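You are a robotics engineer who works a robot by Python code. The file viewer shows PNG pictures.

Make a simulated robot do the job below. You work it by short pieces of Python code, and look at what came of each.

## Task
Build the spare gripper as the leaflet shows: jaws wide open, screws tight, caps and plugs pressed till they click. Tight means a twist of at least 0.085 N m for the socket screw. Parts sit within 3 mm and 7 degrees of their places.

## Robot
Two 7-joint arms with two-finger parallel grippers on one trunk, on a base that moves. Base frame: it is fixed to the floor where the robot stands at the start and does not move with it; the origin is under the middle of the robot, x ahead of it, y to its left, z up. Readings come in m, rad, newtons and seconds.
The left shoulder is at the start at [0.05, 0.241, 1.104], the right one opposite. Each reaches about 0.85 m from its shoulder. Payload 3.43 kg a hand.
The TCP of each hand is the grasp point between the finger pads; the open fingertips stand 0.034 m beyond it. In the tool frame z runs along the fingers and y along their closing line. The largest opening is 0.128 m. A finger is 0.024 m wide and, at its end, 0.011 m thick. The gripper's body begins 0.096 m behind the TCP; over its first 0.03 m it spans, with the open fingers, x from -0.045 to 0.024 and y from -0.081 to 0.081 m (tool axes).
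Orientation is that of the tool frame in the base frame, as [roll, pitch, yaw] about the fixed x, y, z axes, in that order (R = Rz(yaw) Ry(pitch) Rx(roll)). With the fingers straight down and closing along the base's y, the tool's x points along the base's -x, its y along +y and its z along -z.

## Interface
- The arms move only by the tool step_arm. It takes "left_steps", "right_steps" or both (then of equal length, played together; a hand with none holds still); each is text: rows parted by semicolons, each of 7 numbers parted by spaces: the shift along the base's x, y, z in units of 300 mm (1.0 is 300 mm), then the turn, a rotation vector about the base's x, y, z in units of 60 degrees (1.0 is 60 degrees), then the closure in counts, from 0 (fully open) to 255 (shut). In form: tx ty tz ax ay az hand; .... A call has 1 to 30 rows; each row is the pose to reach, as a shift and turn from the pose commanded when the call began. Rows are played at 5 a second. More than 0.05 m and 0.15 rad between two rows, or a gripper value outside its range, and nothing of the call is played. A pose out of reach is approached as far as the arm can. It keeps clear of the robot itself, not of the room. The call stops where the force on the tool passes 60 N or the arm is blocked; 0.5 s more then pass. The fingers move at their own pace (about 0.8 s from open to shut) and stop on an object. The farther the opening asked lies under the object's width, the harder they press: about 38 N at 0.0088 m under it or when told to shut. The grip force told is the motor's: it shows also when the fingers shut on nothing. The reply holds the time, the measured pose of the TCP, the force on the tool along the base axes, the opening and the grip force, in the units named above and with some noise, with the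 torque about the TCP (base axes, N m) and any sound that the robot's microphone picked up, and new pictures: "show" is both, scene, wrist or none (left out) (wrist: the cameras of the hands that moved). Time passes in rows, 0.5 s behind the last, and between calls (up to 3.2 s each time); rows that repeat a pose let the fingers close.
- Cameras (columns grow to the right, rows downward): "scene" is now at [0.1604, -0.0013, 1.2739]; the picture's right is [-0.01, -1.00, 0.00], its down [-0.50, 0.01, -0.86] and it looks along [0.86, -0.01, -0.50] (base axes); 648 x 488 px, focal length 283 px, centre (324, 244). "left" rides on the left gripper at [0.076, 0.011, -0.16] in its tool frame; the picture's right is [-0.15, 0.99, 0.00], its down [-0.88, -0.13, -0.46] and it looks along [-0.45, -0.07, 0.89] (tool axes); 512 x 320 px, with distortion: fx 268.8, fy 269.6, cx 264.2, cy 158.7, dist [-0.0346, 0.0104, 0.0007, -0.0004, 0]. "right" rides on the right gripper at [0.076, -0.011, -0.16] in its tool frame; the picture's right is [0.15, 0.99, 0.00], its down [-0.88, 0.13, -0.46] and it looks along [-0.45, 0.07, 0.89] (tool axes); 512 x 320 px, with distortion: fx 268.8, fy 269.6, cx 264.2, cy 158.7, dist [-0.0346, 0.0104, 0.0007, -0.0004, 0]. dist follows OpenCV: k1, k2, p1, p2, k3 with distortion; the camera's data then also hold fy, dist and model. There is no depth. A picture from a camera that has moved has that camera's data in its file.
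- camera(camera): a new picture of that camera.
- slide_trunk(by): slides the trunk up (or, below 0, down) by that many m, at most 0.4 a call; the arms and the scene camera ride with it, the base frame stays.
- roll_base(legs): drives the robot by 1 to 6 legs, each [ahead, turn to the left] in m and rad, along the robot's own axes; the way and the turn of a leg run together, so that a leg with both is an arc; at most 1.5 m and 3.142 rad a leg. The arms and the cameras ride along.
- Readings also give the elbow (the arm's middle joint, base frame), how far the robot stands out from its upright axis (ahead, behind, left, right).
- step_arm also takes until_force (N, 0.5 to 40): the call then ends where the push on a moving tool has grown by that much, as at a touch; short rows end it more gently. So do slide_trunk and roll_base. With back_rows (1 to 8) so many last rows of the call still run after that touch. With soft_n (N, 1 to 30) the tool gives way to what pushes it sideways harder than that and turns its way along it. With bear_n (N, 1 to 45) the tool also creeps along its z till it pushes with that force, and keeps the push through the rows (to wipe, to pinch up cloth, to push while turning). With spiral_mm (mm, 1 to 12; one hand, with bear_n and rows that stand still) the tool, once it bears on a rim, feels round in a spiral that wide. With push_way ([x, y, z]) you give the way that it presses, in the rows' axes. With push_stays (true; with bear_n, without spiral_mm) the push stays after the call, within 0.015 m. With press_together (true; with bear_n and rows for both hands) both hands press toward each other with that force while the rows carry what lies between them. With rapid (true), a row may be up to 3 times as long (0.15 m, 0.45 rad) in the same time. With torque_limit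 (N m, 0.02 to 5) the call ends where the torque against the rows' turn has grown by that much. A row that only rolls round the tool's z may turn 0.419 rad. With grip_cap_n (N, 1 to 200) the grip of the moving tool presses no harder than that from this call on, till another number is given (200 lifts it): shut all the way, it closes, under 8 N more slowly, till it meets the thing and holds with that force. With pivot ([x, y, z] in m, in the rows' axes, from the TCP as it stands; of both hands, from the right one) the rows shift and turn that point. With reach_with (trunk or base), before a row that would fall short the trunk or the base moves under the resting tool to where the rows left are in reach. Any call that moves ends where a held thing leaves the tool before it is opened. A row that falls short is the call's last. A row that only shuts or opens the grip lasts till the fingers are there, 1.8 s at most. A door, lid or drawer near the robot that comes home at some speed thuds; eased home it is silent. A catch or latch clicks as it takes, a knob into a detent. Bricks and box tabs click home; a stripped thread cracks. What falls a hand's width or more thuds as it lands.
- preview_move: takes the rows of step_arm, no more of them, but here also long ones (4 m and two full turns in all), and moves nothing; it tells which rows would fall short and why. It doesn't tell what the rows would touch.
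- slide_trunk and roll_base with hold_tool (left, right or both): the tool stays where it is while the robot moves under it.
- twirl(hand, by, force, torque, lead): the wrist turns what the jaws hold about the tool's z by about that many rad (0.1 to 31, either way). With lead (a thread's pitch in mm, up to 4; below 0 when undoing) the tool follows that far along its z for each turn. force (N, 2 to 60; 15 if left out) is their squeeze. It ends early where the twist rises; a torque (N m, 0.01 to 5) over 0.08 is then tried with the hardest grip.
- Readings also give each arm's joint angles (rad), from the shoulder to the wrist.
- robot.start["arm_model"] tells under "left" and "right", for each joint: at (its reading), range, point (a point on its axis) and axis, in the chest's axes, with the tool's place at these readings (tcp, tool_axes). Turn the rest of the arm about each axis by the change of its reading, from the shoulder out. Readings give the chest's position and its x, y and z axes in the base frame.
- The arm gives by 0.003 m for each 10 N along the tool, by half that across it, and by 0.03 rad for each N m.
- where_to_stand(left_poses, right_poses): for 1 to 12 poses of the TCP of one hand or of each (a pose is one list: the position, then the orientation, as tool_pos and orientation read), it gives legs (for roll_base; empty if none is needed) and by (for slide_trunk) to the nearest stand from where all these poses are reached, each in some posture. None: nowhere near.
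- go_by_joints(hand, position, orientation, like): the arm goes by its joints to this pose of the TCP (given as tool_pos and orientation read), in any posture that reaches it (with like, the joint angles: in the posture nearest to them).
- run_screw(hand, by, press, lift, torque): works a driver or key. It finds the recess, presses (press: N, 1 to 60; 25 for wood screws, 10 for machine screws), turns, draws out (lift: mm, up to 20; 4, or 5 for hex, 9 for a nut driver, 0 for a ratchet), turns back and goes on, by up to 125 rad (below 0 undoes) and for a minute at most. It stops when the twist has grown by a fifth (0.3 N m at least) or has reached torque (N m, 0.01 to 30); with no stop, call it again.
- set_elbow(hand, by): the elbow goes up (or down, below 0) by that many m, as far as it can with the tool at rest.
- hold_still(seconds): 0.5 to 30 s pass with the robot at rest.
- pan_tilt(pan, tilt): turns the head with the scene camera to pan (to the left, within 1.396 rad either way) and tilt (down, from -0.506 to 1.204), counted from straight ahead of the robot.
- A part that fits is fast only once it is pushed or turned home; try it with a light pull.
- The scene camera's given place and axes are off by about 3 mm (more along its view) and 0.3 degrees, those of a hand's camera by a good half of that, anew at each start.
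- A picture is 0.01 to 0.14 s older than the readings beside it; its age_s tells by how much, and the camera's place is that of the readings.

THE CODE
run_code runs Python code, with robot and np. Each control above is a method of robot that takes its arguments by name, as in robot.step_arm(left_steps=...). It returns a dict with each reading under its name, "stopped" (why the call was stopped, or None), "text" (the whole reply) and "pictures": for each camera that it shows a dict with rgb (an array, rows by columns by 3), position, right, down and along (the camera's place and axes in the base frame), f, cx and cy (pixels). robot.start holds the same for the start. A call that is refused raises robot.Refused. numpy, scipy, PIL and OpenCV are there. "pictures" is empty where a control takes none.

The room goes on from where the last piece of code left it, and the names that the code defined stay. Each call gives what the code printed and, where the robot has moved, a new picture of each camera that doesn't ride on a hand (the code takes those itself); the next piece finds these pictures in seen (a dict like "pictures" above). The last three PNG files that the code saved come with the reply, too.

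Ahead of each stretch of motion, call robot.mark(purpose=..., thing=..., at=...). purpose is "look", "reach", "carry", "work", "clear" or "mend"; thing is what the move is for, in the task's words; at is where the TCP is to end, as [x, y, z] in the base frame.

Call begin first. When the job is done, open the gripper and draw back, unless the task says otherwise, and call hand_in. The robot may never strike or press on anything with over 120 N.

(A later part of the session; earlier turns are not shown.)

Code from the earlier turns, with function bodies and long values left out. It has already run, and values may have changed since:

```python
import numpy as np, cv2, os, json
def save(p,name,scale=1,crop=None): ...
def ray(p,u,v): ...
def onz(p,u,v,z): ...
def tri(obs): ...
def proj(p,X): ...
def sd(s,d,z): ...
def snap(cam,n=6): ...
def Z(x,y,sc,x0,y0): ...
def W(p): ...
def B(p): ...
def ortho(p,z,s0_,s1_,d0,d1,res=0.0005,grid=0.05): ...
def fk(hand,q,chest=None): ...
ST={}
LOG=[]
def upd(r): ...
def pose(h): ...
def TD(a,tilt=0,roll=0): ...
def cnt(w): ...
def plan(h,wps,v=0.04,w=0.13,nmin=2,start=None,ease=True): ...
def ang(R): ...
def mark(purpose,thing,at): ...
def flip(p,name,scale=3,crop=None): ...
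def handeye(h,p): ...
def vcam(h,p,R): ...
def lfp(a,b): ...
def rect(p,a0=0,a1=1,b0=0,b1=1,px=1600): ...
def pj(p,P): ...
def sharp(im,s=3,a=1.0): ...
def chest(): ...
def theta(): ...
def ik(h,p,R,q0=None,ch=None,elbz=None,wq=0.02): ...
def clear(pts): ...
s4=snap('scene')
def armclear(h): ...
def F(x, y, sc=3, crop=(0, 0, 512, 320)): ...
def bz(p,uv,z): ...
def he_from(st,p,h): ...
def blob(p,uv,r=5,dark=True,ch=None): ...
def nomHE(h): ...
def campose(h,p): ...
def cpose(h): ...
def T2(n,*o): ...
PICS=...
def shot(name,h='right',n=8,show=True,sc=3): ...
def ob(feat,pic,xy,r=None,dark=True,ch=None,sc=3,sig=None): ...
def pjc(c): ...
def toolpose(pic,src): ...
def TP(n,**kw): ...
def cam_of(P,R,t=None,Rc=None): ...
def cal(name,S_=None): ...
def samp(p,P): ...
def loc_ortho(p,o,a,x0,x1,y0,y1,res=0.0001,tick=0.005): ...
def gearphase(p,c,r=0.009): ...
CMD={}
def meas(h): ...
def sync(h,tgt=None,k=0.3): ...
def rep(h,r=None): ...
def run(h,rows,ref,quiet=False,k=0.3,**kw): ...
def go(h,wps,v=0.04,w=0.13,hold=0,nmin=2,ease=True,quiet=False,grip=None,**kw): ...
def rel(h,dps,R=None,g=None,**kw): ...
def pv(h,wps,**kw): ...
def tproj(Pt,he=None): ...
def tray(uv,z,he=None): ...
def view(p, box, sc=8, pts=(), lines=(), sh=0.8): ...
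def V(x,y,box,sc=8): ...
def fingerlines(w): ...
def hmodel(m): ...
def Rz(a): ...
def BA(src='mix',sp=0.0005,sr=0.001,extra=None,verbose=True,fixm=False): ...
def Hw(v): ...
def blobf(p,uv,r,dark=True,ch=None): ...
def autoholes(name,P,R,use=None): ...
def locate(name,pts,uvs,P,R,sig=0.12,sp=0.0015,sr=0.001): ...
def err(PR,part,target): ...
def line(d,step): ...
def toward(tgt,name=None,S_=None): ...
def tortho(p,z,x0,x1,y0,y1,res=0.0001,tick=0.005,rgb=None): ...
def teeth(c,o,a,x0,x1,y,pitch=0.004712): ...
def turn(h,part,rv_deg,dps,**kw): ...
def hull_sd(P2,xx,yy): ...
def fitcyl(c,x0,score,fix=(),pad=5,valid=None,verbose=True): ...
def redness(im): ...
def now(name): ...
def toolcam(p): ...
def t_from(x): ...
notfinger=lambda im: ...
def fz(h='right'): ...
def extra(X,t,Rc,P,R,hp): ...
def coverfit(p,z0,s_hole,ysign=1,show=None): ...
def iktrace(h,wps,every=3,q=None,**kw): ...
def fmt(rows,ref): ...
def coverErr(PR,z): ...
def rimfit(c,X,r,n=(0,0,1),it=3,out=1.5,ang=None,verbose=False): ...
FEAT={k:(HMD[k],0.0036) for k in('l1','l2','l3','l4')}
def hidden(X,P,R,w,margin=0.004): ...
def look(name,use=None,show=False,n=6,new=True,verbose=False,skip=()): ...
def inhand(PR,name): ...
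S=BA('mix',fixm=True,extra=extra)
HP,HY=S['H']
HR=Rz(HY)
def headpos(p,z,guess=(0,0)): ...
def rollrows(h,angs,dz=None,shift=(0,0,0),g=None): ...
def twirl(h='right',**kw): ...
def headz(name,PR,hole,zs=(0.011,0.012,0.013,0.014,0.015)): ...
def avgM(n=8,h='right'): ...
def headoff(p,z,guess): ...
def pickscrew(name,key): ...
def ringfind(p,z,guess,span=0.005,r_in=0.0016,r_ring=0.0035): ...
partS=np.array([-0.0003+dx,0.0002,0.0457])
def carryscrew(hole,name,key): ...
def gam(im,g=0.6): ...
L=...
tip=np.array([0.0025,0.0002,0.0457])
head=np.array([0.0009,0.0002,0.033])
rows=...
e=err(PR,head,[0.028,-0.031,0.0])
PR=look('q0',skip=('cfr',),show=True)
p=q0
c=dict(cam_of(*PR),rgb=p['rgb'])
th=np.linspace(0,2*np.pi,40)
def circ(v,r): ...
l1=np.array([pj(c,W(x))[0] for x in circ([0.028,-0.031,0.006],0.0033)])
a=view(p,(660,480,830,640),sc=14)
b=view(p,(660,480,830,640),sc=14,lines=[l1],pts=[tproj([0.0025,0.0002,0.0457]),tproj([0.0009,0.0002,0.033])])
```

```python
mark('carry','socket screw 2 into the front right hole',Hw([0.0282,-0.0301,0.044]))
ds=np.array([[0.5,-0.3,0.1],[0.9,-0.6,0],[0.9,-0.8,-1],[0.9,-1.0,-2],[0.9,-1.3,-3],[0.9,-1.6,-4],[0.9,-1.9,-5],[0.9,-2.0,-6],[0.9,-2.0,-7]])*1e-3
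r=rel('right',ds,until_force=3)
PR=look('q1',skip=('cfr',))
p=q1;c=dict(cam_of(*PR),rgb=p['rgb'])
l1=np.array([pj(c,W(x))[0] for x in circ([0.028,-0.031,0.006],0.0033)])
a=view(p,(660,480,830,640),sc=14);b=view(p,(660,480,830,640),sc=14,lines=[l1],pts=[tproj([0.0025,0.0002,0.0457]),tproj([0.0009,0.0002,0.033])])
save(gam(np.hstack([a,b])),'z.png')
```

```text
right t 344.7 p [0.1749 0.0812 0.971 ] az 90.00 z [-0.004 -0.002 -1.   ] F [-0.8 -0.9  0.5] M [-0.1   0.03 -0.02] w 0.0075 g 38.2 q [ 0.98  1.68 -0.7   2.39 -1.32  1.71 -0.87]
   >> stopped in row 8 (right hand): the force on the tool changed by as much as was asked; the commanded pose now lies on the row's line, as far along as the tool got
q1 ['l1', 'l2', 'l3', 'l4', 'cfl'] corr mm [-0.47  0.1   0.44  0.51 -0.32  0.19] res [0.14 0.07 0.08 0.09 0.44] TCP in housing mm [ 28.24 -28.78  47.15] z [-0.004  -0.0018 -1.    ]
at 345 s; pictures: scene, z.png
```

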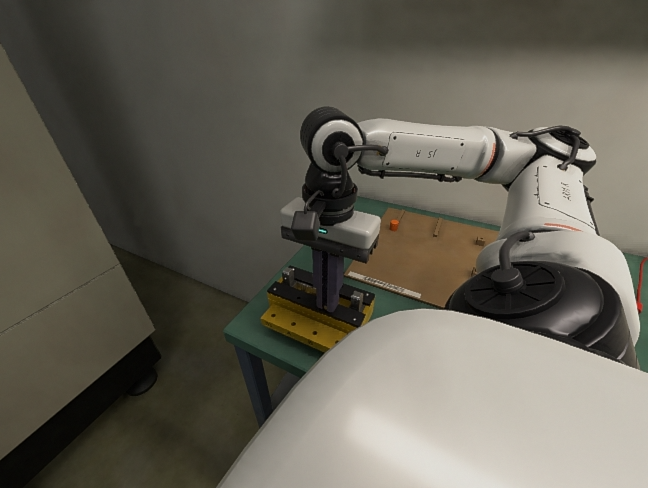

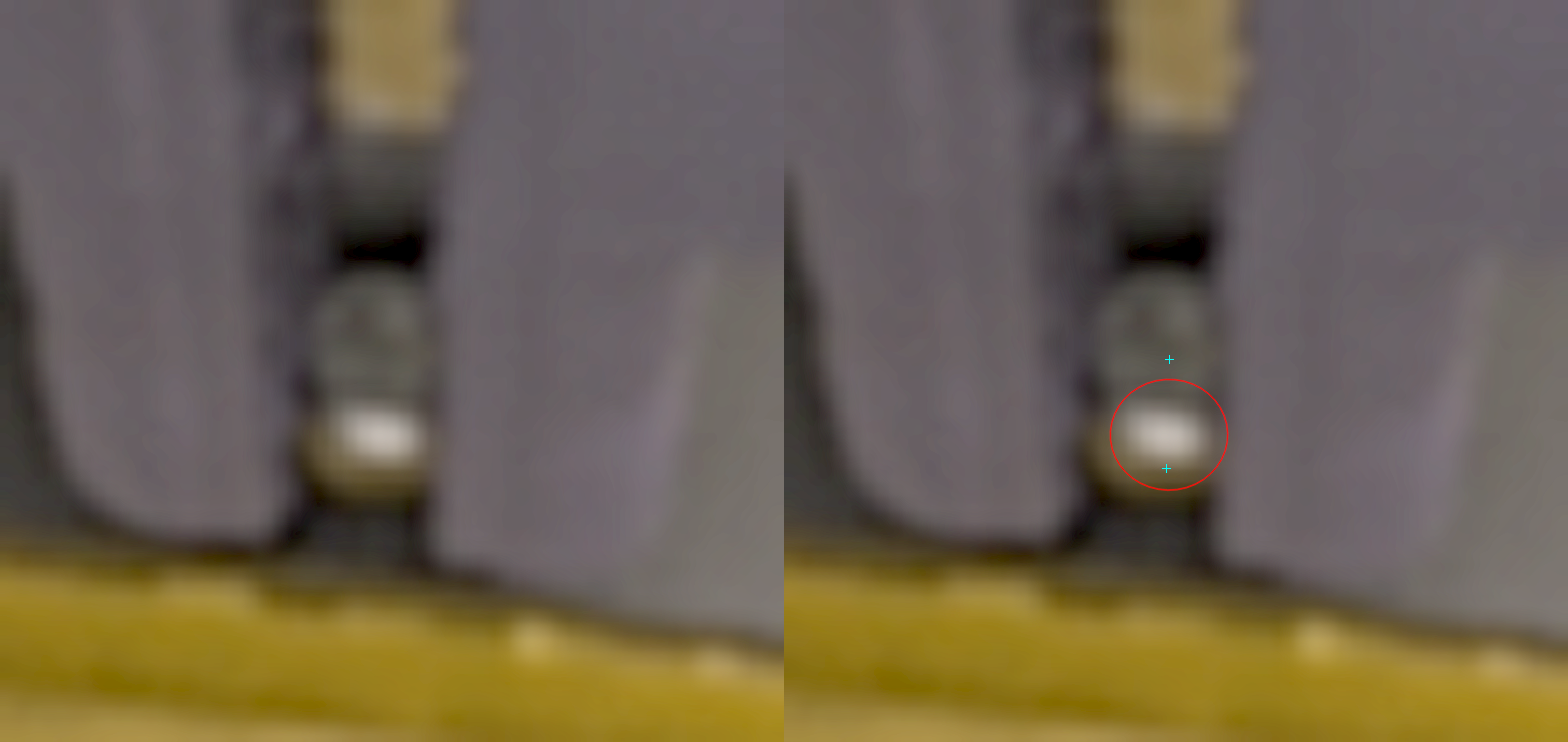

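```python
for z in (0.029,0.030,0.031):
    h,sc=ringfind(q1,z,(0,0));print(z,h,sc,'housing',np.round(HR.T@(PR[0]+PR[1]@h-HP)*1e3,2))
print([k for k in PICS])
for l in LOG[-1:]: print(l['text'])
```

```text
0.029 [-0.0041  0.0007  0.029 ] 0.40667152404785156 housing [ 27.43 -24.73  18.14]
0.03 [-0.0046  0.0007  0.03  ] 0.4053317606449127 housing [ 27.43 -24.23  17.14]
0.031 [-0.0049  0.0008  0.031 ] 0.4026852548122406 housing [ 27.33 -23.93  16.14]
['r1', 'b1', 'b2', 'h1', 'h2', 'h3', 'h7', 'h8', 'h9', 'p1', 'p2', 'p3', 'p4', 'p5', 'q1', 'q2', 'q3', 'q4', 'q5', 'k1', 'k2', 'k3', 'k4', 'k5', 'k6', 'k7', 'k8', 'k9', 'k10', 'k11', 'k12', 'k13', 'k14', 'k15', 'c1', 'c2', 'c3', 'c4', 'c5', 'c6', 'c7', 'c8', 'v1', 'v2', 'v3', 'v4', 'v5', 'v6', 'v7', 'v8', 'v9', 'v10', 'v11', 'n1', 'n2', 'n3', 'n4', 'n5', 'n6', 'n7', 'n8', 'n9', 'n10', 'n11', 'n12', 'n13', 'n14', 'q0']
t: 344.7
left_tool_pos: [0.2098, -0.1009, 1.1845]
left_orientation: [-3.138, 0.001, -0.778]
left_force: [-1.0, 0.1, 0.0]
left_torque: [0.02, -0.03, -0.01]
left_width: 0.1279
left_grip_force: 0.1
left_joint angles: [2.227, 0.737, -1.508, 1.646, 2.138, -2.005, 1.061]
left_elbow: [0.1538, -0.3625, 1.2828]
right_tool_pos: [0.6942, 0.222, 0.971]
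right_orientation: [3.137, -0.001, -2.297]
right_force: [-1.2, -0.1, 0.5]
right_torque: [-0.05, 0.09, -0.02]
right_width: 0.0075
right_grip_force: 38.2
right_joint angles: [0.979, 1.677, -0.696, 2.389, -1.321, 1.714, -0.871]
right_elbow: [0.9928, 0.1956, 1.1595]
right joints allow a turn about the tool's z of: [3.84, -2.094]
trunk travel left (down, up): [-0.305, 0.096]
robot x, y, heading: [0.6348, -0.2263, 2.36]
stands out: [0.435, 0.28, 0.499, 0.616]
chest position: [0.6319, -0.2251, 1.1343]
chest axes: [[-0.7088, 0.7054, 0.0], [-0.7054, -0.7088, -0.0002], [-0.0001, -0.0001, 1.0]]
head pan, tilt: [-1.049, 0.621]
stopped in row 8 (right hand): the force on the tool changed by as much as was asked; the commanded pose now lies on the row's line, as far along as the tool got
at 345 s; pictures: none, as the robot has not moved
```

```python
ims=[]
for k in ['n2','n3','n4','n5','n6','n7','n8','n9','n10','n11','n12','n13','n14','q0','q1']:
    p,st=PICS[k];im=gam(view(p,(690,480,800,640),sc=8));cv2.putText(im,'%s t%.0f w%.1f'%(k,st['t'],st['right_width']*1e3),(3,15),0,0.55,(255,255,0),1);ims.append(im)
save(np.vstack([np.hstack(ims[i:i+5]) for i in (0,5,10)]),'z.png')
for k in ['n3','n4','n5','n6','n7','n8','n13','n14','q0','q1']:
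    st=PICS[k][1]
    if 'fit' in st: print(k,np.round(HR.T@(st['fit'][0]-HP)*1e3,2))
```

```text
n5 [-27.9   30.77  57.33]
n6 [-27.55  30.42  44.42]
n8 [-27.77  30.82  40.39]
n13 [ 29.37 -31.36  56.97]
n14 [ 27.28 -28.02  50.4 ]
q0 [ 27.28 -28.01  50.39]
q1 [ 28.24 -28.78  47.15]
at 345 s; pictures: z.png
```

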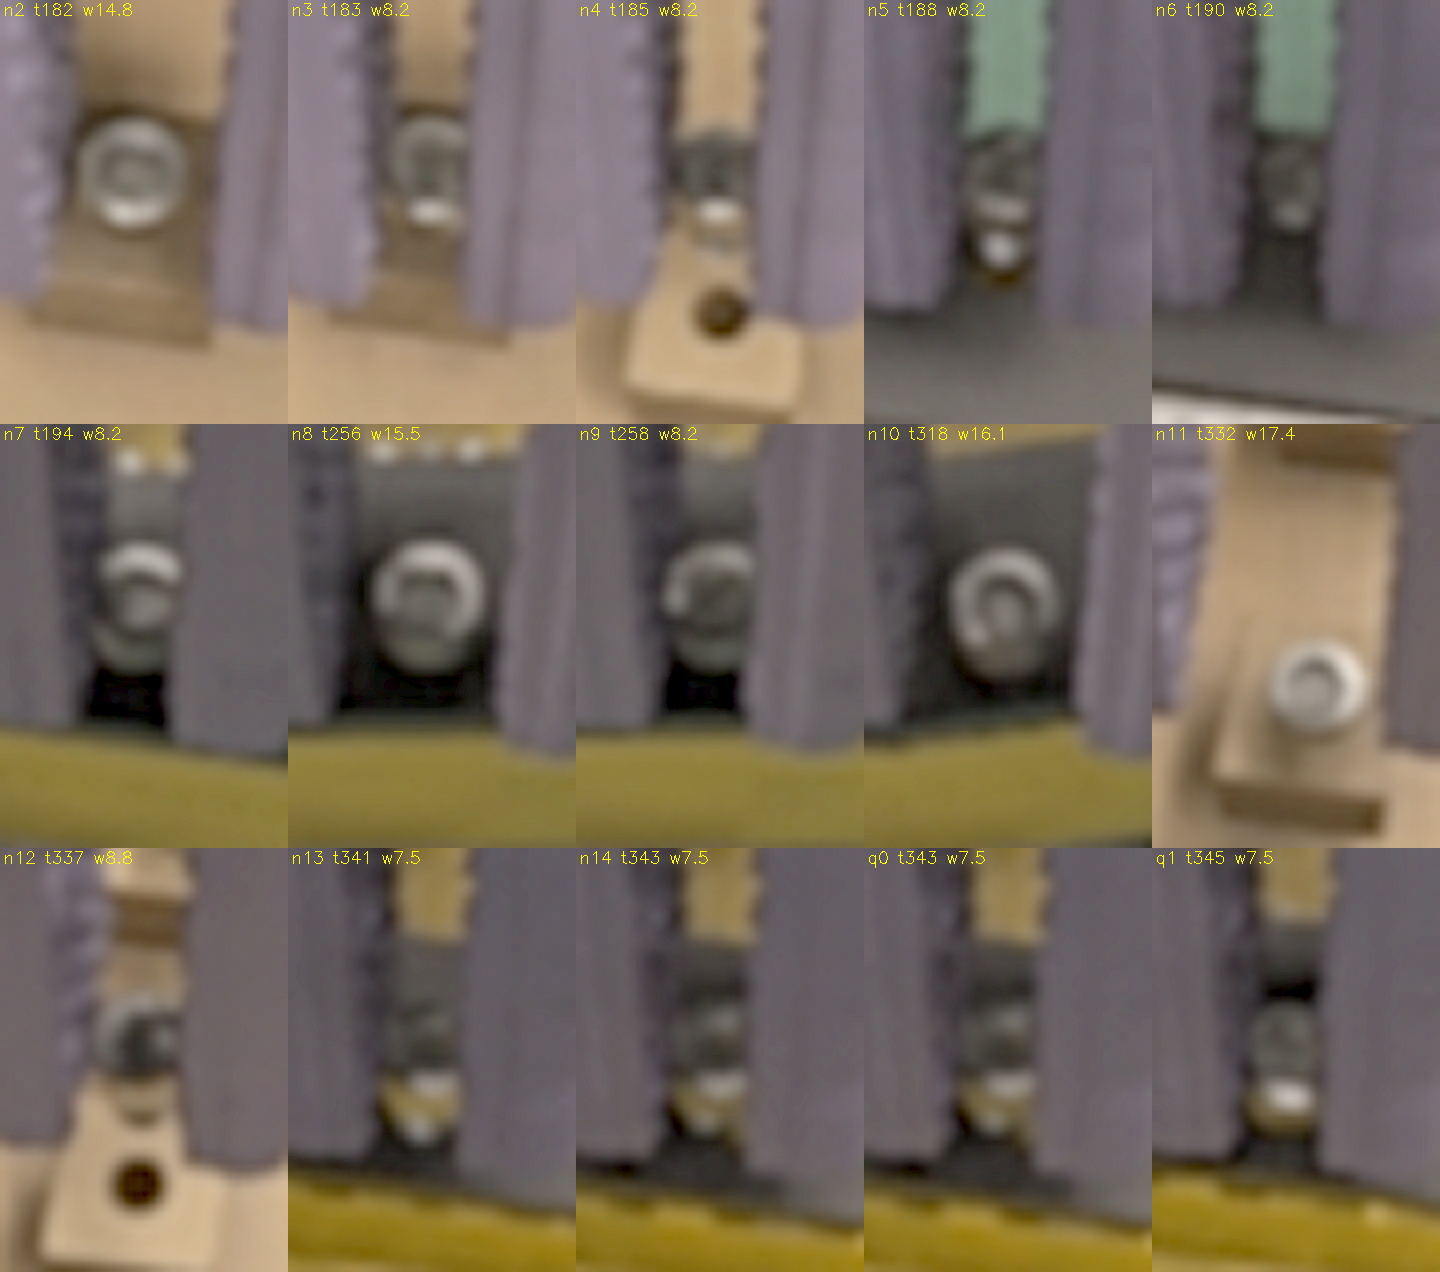

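```python
mark('work','socket screw 2: take the head centred and start the thread',Hw([0.028,-0.031,0.0444]))
e=Hw([0.028,-0.031,0.0446])-PR[0];print(e)
r=rel('right',[[0,0,0],e*0.4,e*0.8,e,e],g=cnt(0.015))
PR=look('q2b',skip=('cfr',))
save(gam(view(q2b,(660,480,830,640),sc=12,pts=[tproj([0,0,0.029])])),'z.png')
print(ringfind(q2b,0.029,(0,0),span=0.003))
```

```text
[-0.0002 -0.0022 -0.0025]
right t 346.3 p [0.1755 0.0803 0.9689] az 90.06 z [-0.004 -0.002 -1.   ] F [-0.1  0.7  0.4] M [-0.02 -0.01 -0.02] w 0.0156 g 0.1 q [ 0.97  1.68 -0.7   2.4  -1.33  1.7  -0.87]
q2b ['l1', 'l2', 'l3', 'l4', 'cfl'] corr mm [ 0.14 -0.73 -0.56  0.5  -0.49  0.15] res [0.12 0.1  0.05 0.07 0.35] TCP in housing mm [ 29.43 -30.44  44.04] z [-0.0038 -0.0013 -1.    ]
(array([-0.0003,  0.0019,  0.029 ]), 0.18761077523231506)
at 346 s; pictures: scene, z.png
```

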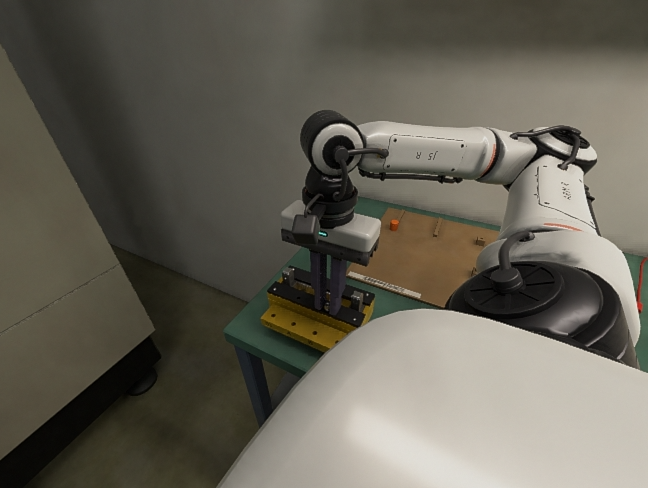

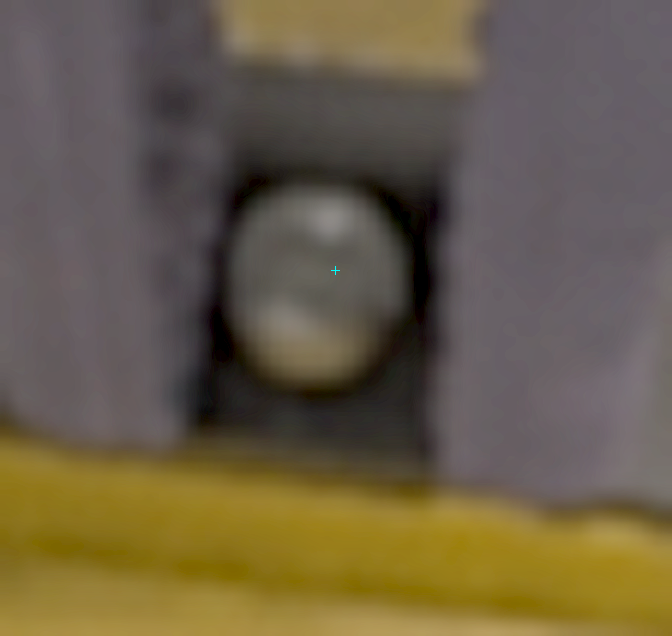

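```python
e=Hw([0.028,-0.031,0.0443])-PR[0];e[:2]*=0.8;print(e)
r=rel('right',[e*0.6,e,e],g=[cnt(0.015),cnt(0.015),255])
PR=look('q3b',skip=('cfr',))
rows,ref=rollrows('right',np.arange(1,9)*0.39)
r=run('right',rows,ref,bear_n=3,torque_limit=0.15)
PR=look('q4b',skip=('cfr',))
save(np.hstack([gam(view(p,(660,480,830,640),sc=12,pts=[tproj([0,0,0.029])])) for p in (q3b,q4b)]),'z.png')
```

```text
[-0.0011 -0.0004  0.0003]
right t 347.5 p [0.1742 0.079  0.9687] az 90.09 z [ 0.    -0.003 -1.   ] F [ 3.4 -1.   0.7] M [-0.02 -0.04  0.03] w 0.0085 g 38.1 q [ 0.97  1.66 -0.7   2.39 -1.33  1.72 -0.86]
q3b ['l1', 'l2', 'l3', 'l4', 'cfl'] corr mm [ 0.15 -0.11 -0.33  0.52 -0.51 -0.02] res [0.13 0.1  0.05 0.07 0.37] TCP in housing mm [ 28.06 -31.16  44.03] z [ 0.0009 -0.0026 -1.    ]
right t 349.8 p [0.1747 0.0795 0.9682] az -89.08 z [-0.003  0.002 -1.   ] F [2.6 0.6 3.5] M [ 0.05 -0.07  0.02] w 0.0084 g 37.5 q [ 0.83  1.68 -0.57  2.4  -1.33  1.69  2.26]
q4b ['l1', 'l2', 'cbr', 'cfl'] corr mm [-0.48 -0.02  0.71  0.54 -0.25  0.66] res [0.13 0.12 0.08 0.53] TCP in housing mm [ 27.98 -30.6   44.62] z [-0.0028  0.0027 -1.    ]
at 350 s; pictures: scene, z.png
```

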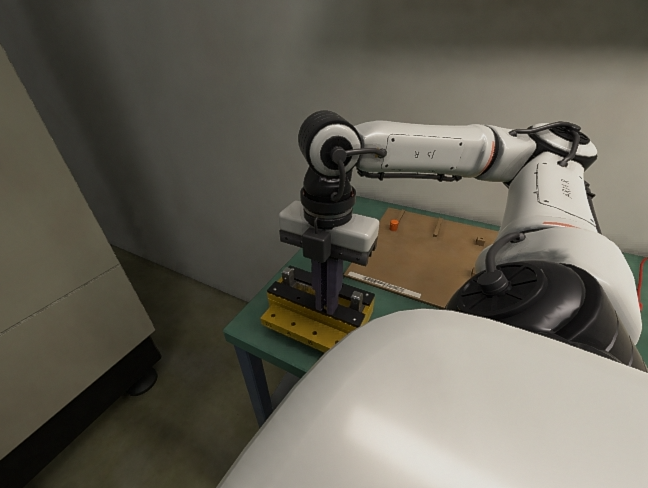

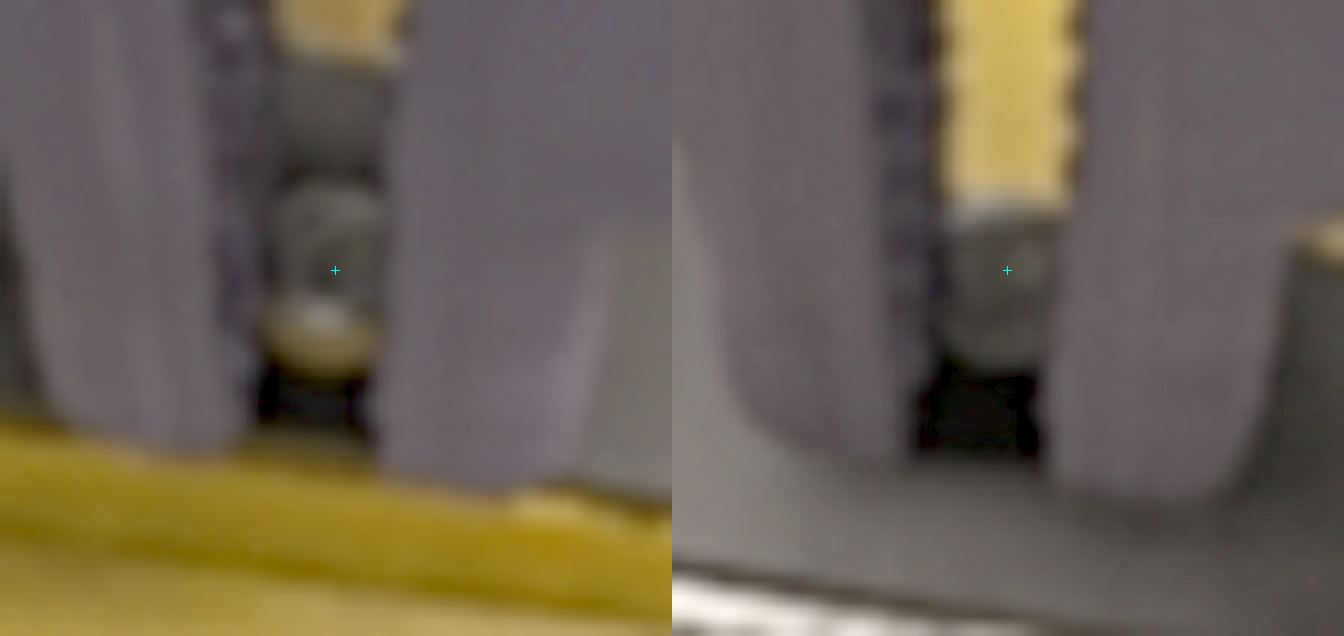

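```python
mark('work','socket screw 2: run it down and tighten',Hw([0.028,-0.031,0.0415]))
r=twirl('right',by=31,lead=0.45,force=15,torque=0.2)
PR=look('q5b',skip=('cfr',))
save(np.hstack([gam(view(p,(660,480,830,640),sc=12,pts=[tproj([0,0,0.029])])) for p in (q5b,PICS['n10'][0])]),'z.png')
```

```text
right t 413.6 p [0.1738 0.0795 0.9667] az -109.34 z [-0.01   0.015 -1.   ] F [ 0.4  0.3 -0.5] M [-0.01 -0.01  0.  ] w 0.0165 g 0.1 q [ 0.31  2.04 -0.23  2.41 -1.2   1.31  2.52]
   >> left_mean force: [-0.12, 0.11, -0.12]
   >> right_mean force: [0.4, 0.08, 0.21]
   >> fingers rolled: 19.199
   >> strokes: 7
   moved mm [-0.88  0.06 -1.55]
q5b ['l1', 'l3', 'cbr', 'cfl'] corr mm [ 0.94 -0.33  0.24  0.29  0.29  0.19] res [0.06 0.34 0.13 0.55] TCP in housing mm [ 28.51 -30.85  42.59] z [-0.0103  0.0151 -0.9998]
at 414 s; pictures: scene, z.png
```

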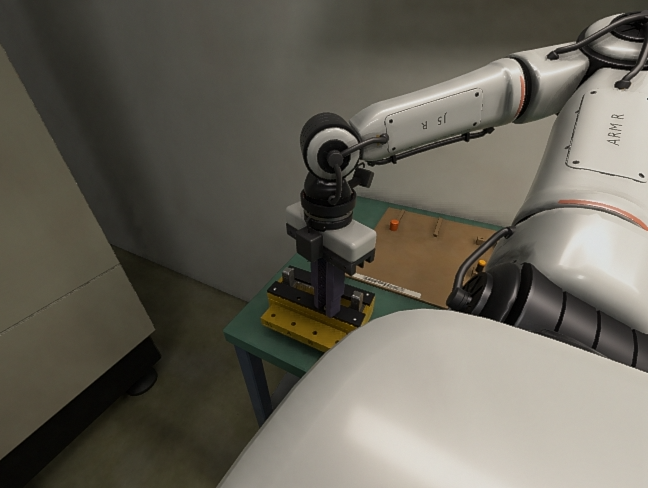

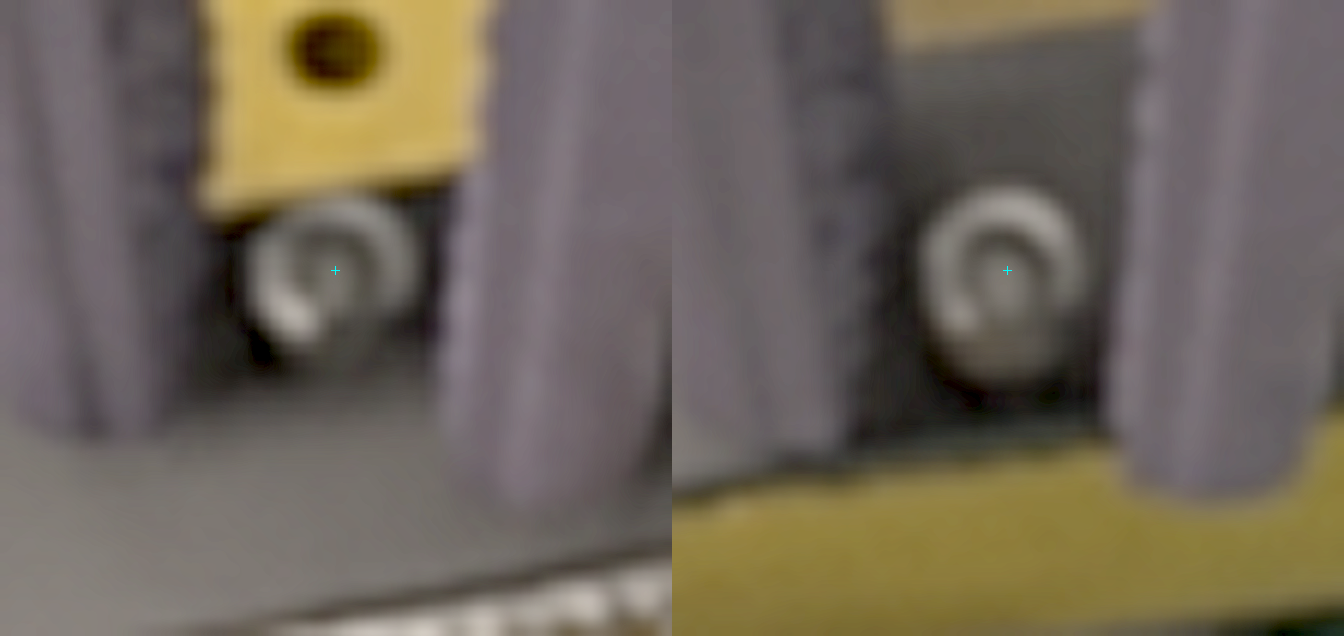

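```python
r=twirl('right',by=19,lead=0.5,force=15,torque=0.2)
PR=look('q6b',skip=('cfr',))
save(np.hstack([gam(view(p,(660,480,830,640),sc=12,pts=[tproj([0,0,0.029])])) for p in (q6b,PICS['n10'][0])]),'z.png')
```

```text
right t 473.9 p [0.1742 0.0784 0.9649] az -107.60 z [-0.009  0.025 -1.   ] F [-0.5  0.5  0.3] M [-0.02 -0.03  0.  ] w 0.0162 g 0.0 q [ 0.29  2.06 -0.22  2.42 -1.2   1.3   2.49]
   >> left_mean force: [-0.05, -0.17, -0.12]
   >> right_mean force: [-0.02, -0.03, 0.1]
   >> fingers rolled: 12.217
   >> strokes: 7
   >> stopped: it turns too hard, or the strokes slip, at about 0.16 N m
   moved mm [ 0.42 -1.08 -1.78]
q6b ['l1', 'l3', 'cbr', 'cfl'] corr mm [0.57 0.53 1.25 0.18 0.36 0.77] res [0.06 0.29 0.19 0.5 ] TCP in housing mm [ 28.55 -31.07  41.82] z [-0.009   0.025  -0.9996]
at 474 s; pictures: scene, z.png
```

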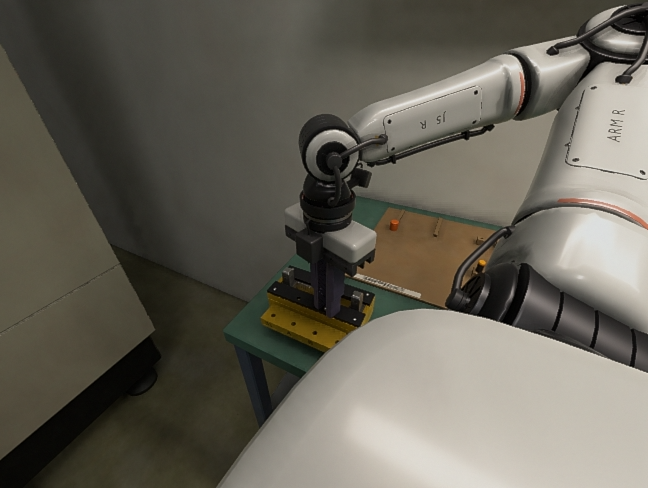

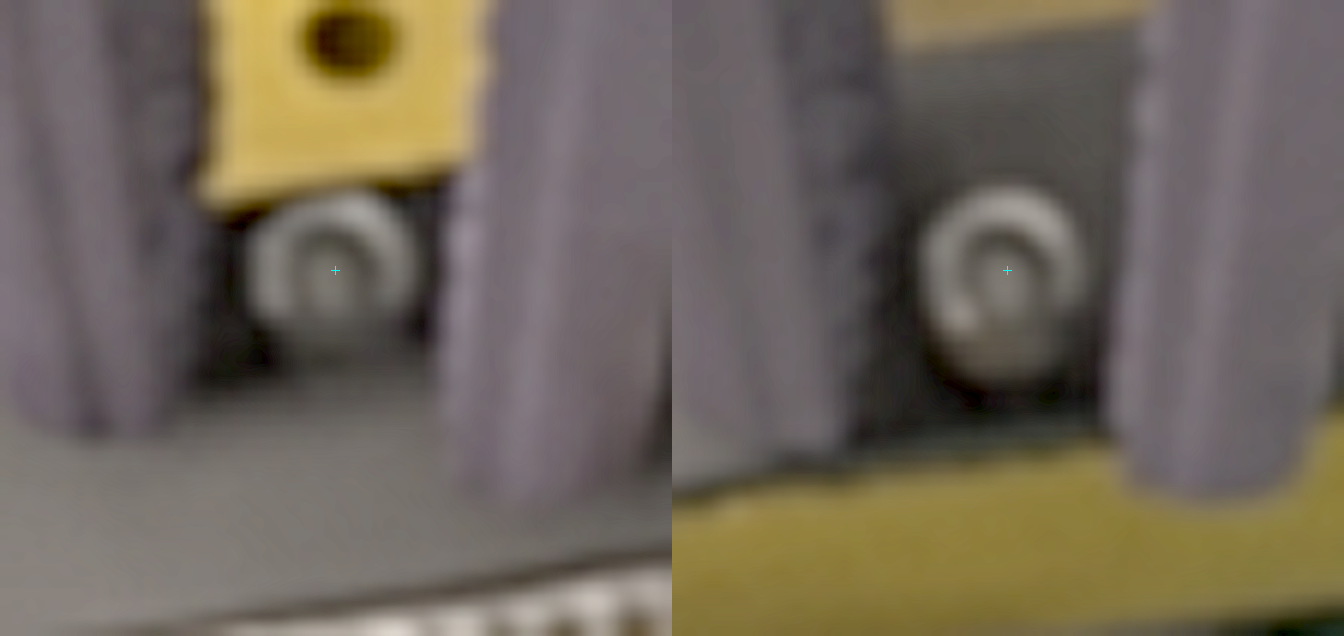

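```python
FEAT.pop('cfr',None)
p0,R0=CMD['right'];X=S['X']['scr3'];print(X)
wps=[(p0+[0.002,0.003,0.042],TD(-103)),([0.25,0.22,1.025],TD(-70)),([0.46,0.47,0.995],TD(-10)),([X[0],X[1],0.96],TD(0)),([X[0],X[1],0.945],TD(0),cnt(0.017))]
pv('right',wps,w=0.14)
```

```text
[0.4981 0.5074 0.8894]
20 rows: every row is in reach
at 474 s; pictures: scene
```

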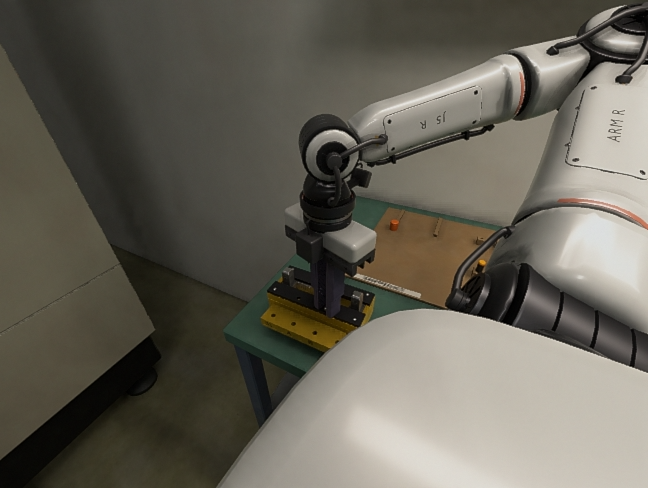

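```python
mark('reach','socket screw 3',[X[0],X[1],0.919])
r=go('right',wps,w=0.14)
p=shot('s1',show=True)
P,R=meas('right');g=R.T@(X-P);print('expected',g);h=headoff(p,P[2]-0.890,g);print(ringfind(p,P[2]-0.890,g[:2]))
```

```text
right t 478.5 p [0.4976 0.5073 0.9447] az 0.04 z [ 0.002 -0.003 -1.   ] F [-0.2 -0.1  0.4] M [ 0.02  0.03 -0.01] w 0.0162 g 0.1 q [ 1.31  2.14 -1.47  0.86 -1.39  1.58 -1.33]
s1 cam-derived [0.4984 0.5068 0.9446] az 0.07 [ 0.0026 -0.0035 -1.    ]
expected [-0.0004  0.0003  0.0553]
  head in tool [-0.0016 -0.0006  0.0547] (blob [-0.0022 -0.0008  0.0547] rim [-0.0011 -0.0005  0.0547] )
(array([-0.0016, -0.0008,  0.0547]), 0.26065847277641296)
at 478 s; pictures: scene, s1.png
```

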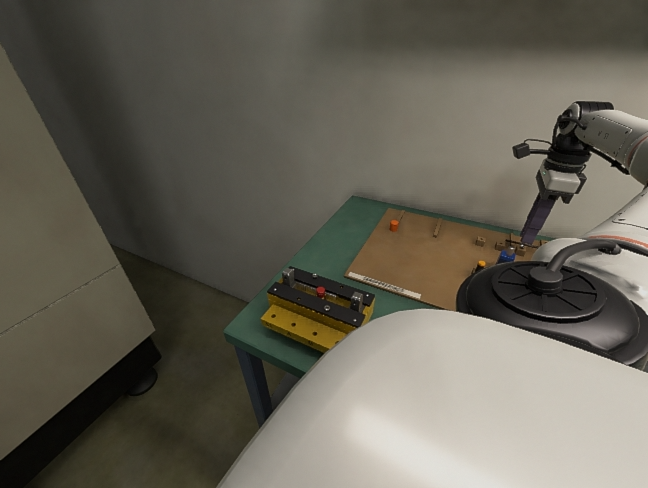

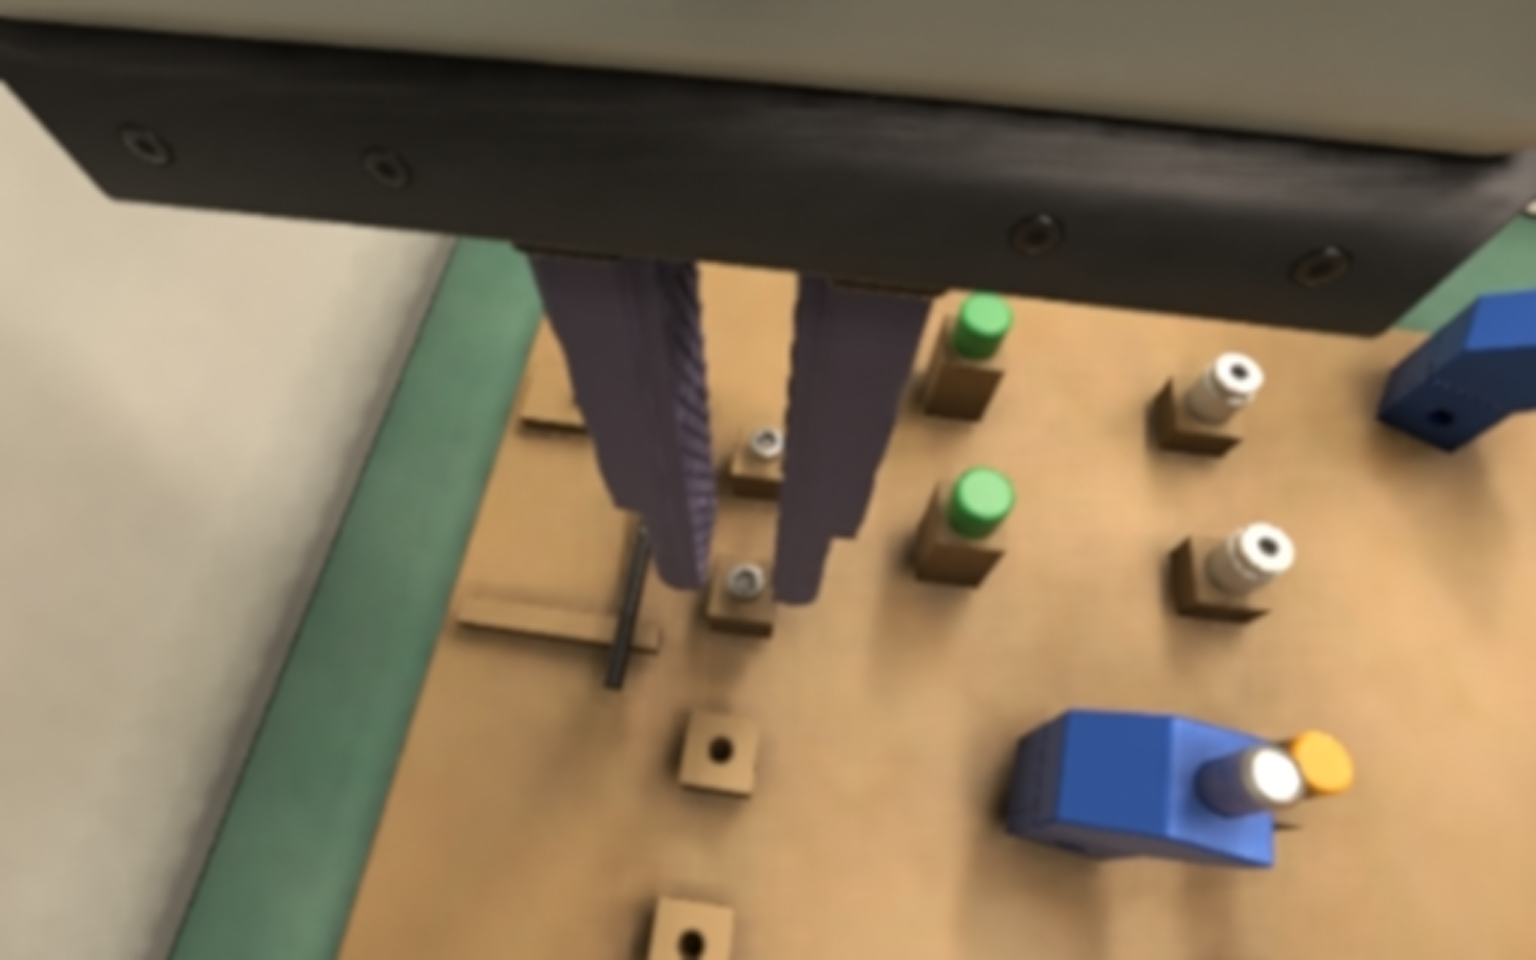

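```python
d,p,r=pickscrew('s1','scr3')
PICS['s2']=(p,dict(ST));print(d, ringfind(p,0.029,(0,0),span=0.003))
save(gam(view(p,(660,480,830,640),sc=12,pts=[tproj([0,0,0.029])])),'z.png')
```

```text
head in tool [-0.0016 -0.0006  0.0547] (blob [-0.0022 -0.0008  0.0547] rim [-0.0011 -0.0005  0.0547] )
right t 481.0 p [0.4996 0.506  0.9186] az 0.01 z [ 0.003 -0.002 -1.   ] F [0.7 0.1 0.1] M [0.01 0.01 0.02] w 0.0149 g 0.0 q [ 1.38  2.15 -1.54  0.88 -1.41  1.54 -1.32]
   >> stopped in row 8 (right hand): the force on the tool changed by as much as was asked; the commanded pose now lies on the row's line, as far along as the tool got
  head in tool [0.0001 0.0002 0.029 ] (blob [0.0001 0.0002 0.029 ] rim None )
[-0.0001  0.0001 -0.    ] (array([0.0008, 0.0002, 0.029 ]), 0.31504371762275696)
at 481 s; pictures: scene, z.png
```

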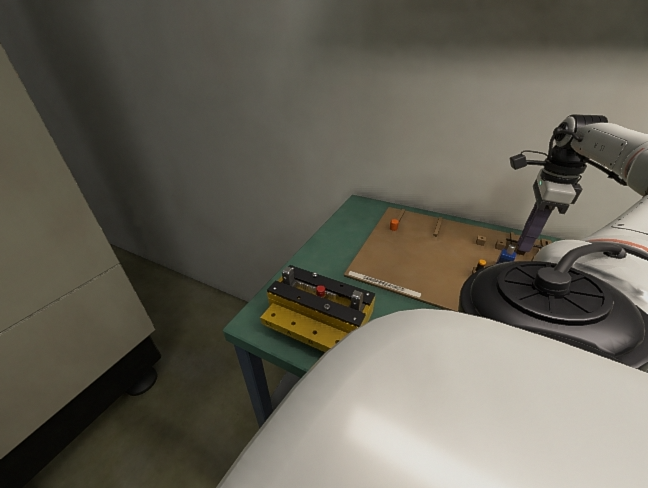

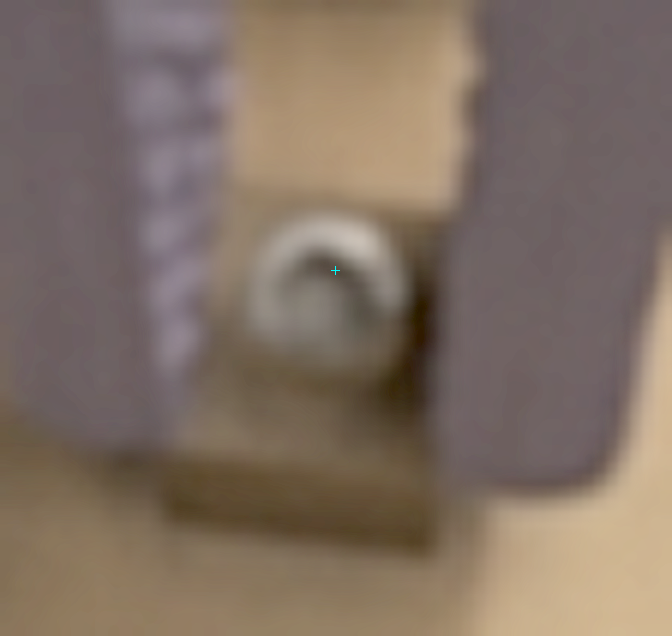

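```python
r=rel('right',[[-0.0003,0,0]],g=255)
a=snap('right',4)
mark('carry','socket screw 3 to the back right hole',Hw([0.028,0.031,0.0444]))
r=rel('right',[[0,0,z] for z in (0.003,0.009,0.018,0.028,0.034)])
p=shot('s3',show=False)
save(np.hstack([gam(view(q,(660,480,830,640),sc=10,pts=[tproj([0,0,0.029]),tproj([0,0,0.044])])) for q in (a,p,PICS['n4'][0])]),'z.png')
```

```text
right t 481.6 p [0.4996 0.5061 0.9186] az 0.01 z [ 0.003 -0.002 -1.   ] F [ 0.3  0.4 -0.1] M [-0.02  0.02  0.01] w 0.0086 g 37.9 q [ 1.38  2.15 -1.54  0.88 -1.41  1.54 -1.32]
right t 483.0 p [0.4995 0.5066 0.9523] az 0.03 z [ 0.002 -0.002 -1.   ] F [-0.4  0.9 -0.9] M [-0.   -0.04 -0.03] w 0.0086 g 38.1 q [ 1.3   2.15 -1.43  0.86 -1.4   1.6  -1.34]
s3 cam-derived [0.4992 0.5067 0.9514] az 0.06 [ 0.0023 -0.0005 -1.    ]
at 483 s; pictures: scene, z.png
```

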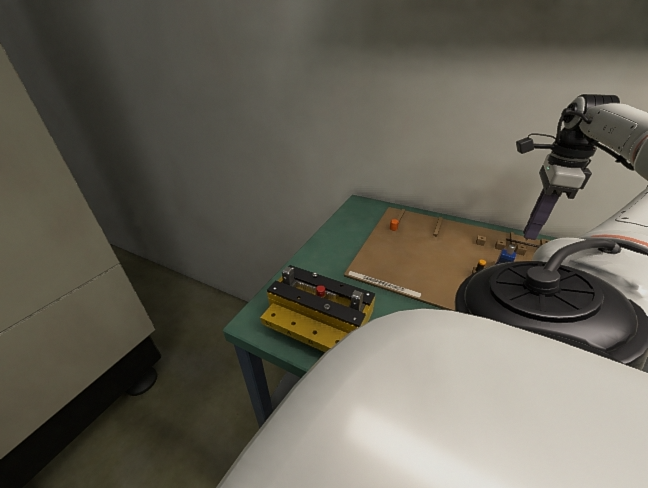

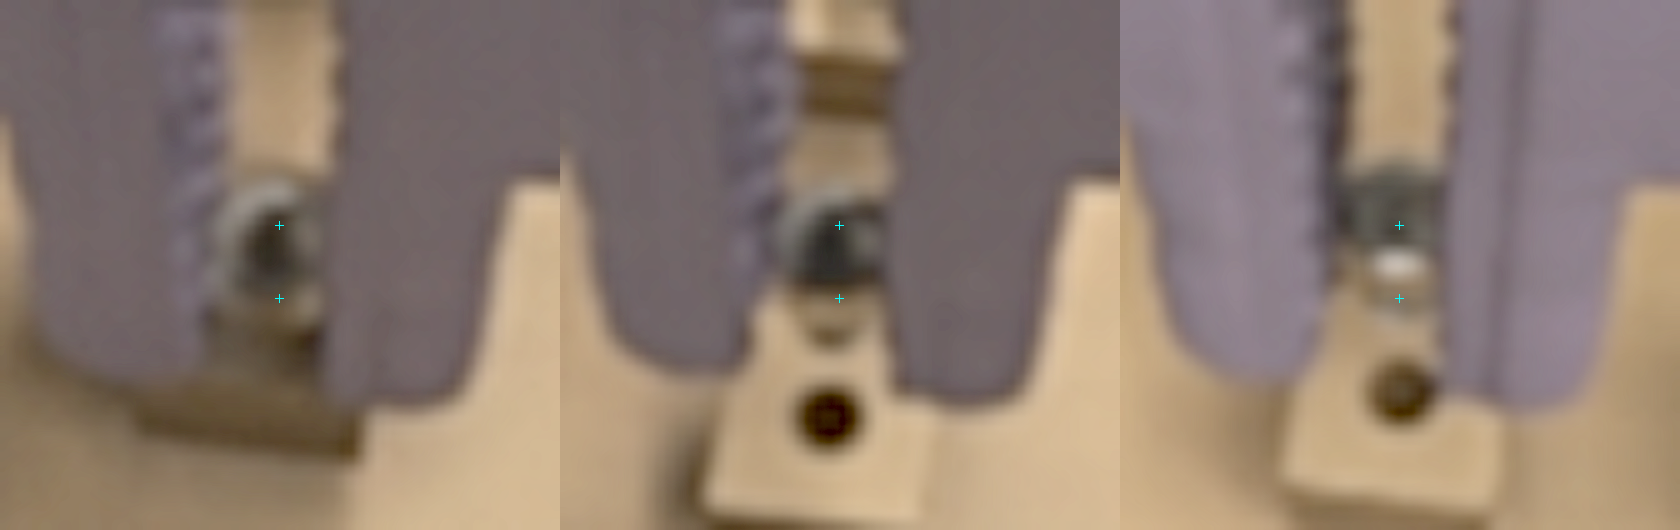

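```python
partS=np.array([0.0012,0.0003,0.0442])
PR,e=carryscrew((0.028,0.031),'s4','cbr')
def zoomhole(p,PR,hole,r=0.0033,z=0.006,pts=(),box=(660,480,830,640),sc=14):
    c=dict(cam_of(*PR),rgb=p['rgb']);l1=np.array([pj(c,W(x))[0] for x in circ([hole[0],hole[1],z],r)])
    return gam(np.hstack([view(p,box,sc=sc),view(p,box,sc=sc,lines=[l1],pts=[tproj(q) for q in pts])]))
save(zoomhole(s4,PR,(0.028,0.031),pts=[partS,[partS[0],partS[1],0.029]]),'z.png')
```

```text
right t 487.2 p [0.1729 0.1433 0.9811] az 90.20 z [-0.002 -0.004 -1.   ] F [-0.1  0.4 -0.8] M [-0.02  0.01  0.  ] w 0.0086 g 37.7 q [ 1.16  1.8  -0.9   2.24 -1.33  1.71 -1.13]
s4 ['l1', 'l2', 'cfl'] corr mm [ 0.59 -0.91 -2.05  0.62  0.09 -0.23] res [0.14 0.11 0.35] TCP in housing mm [27.51 32.3  54.75] z [-0.0019 -0.0031 -1.    ]
   to go mm [ 0.87  0.04 -4.55]
at 487 s; pictures: scene, z.png
```

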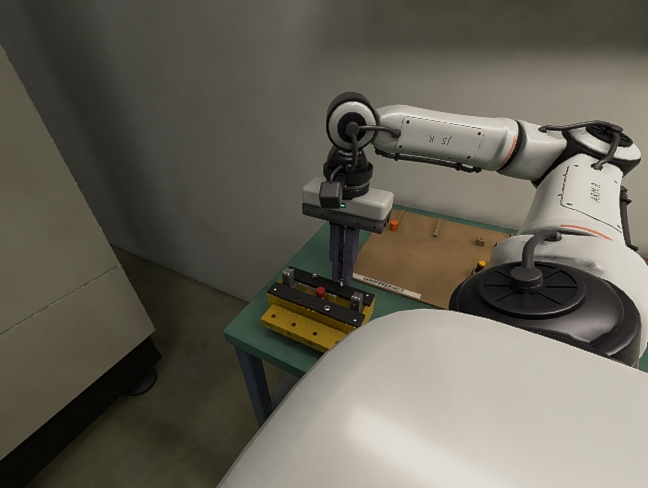

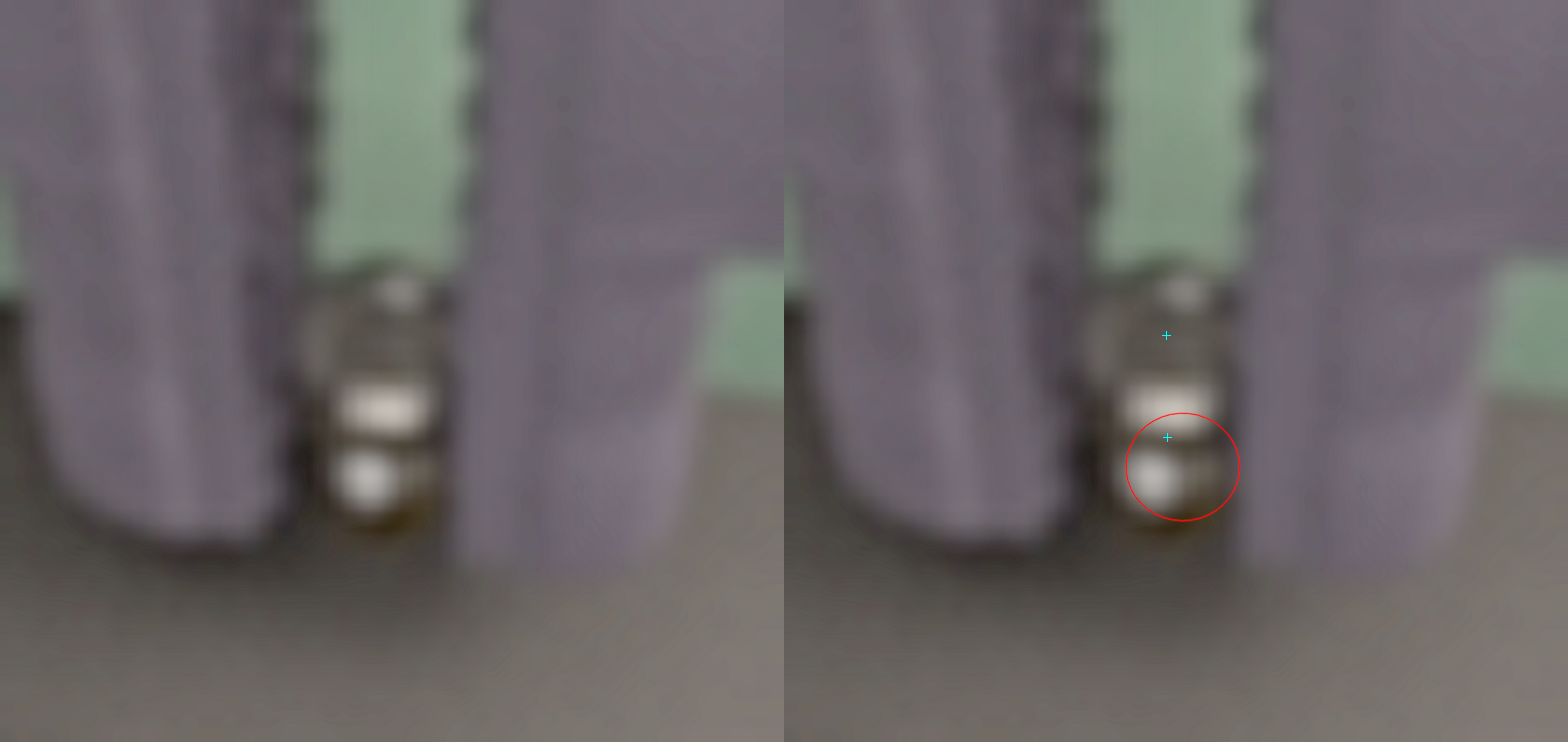

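```python
a=zoomhole(PICS['n5'][0],PICS['n5'][1]['fit'],(-0.028,0.031),pts=[[-0.0006,0.0003,0.0442],[-0.0006,0.0003,0.029]],box=(680,500,800,630),sc=16)
b=zoomhole(s4,PR,(0.028,0.031),pts=[partS,[partS[0],partS[1],0.029]],box=(680,500,800,630),sc=16)
save(np.vstack([a,b]),'z.png');flip(s4,'s4.png',3)
```

```text
at 487 s; pictures: z.png, s4.png
```

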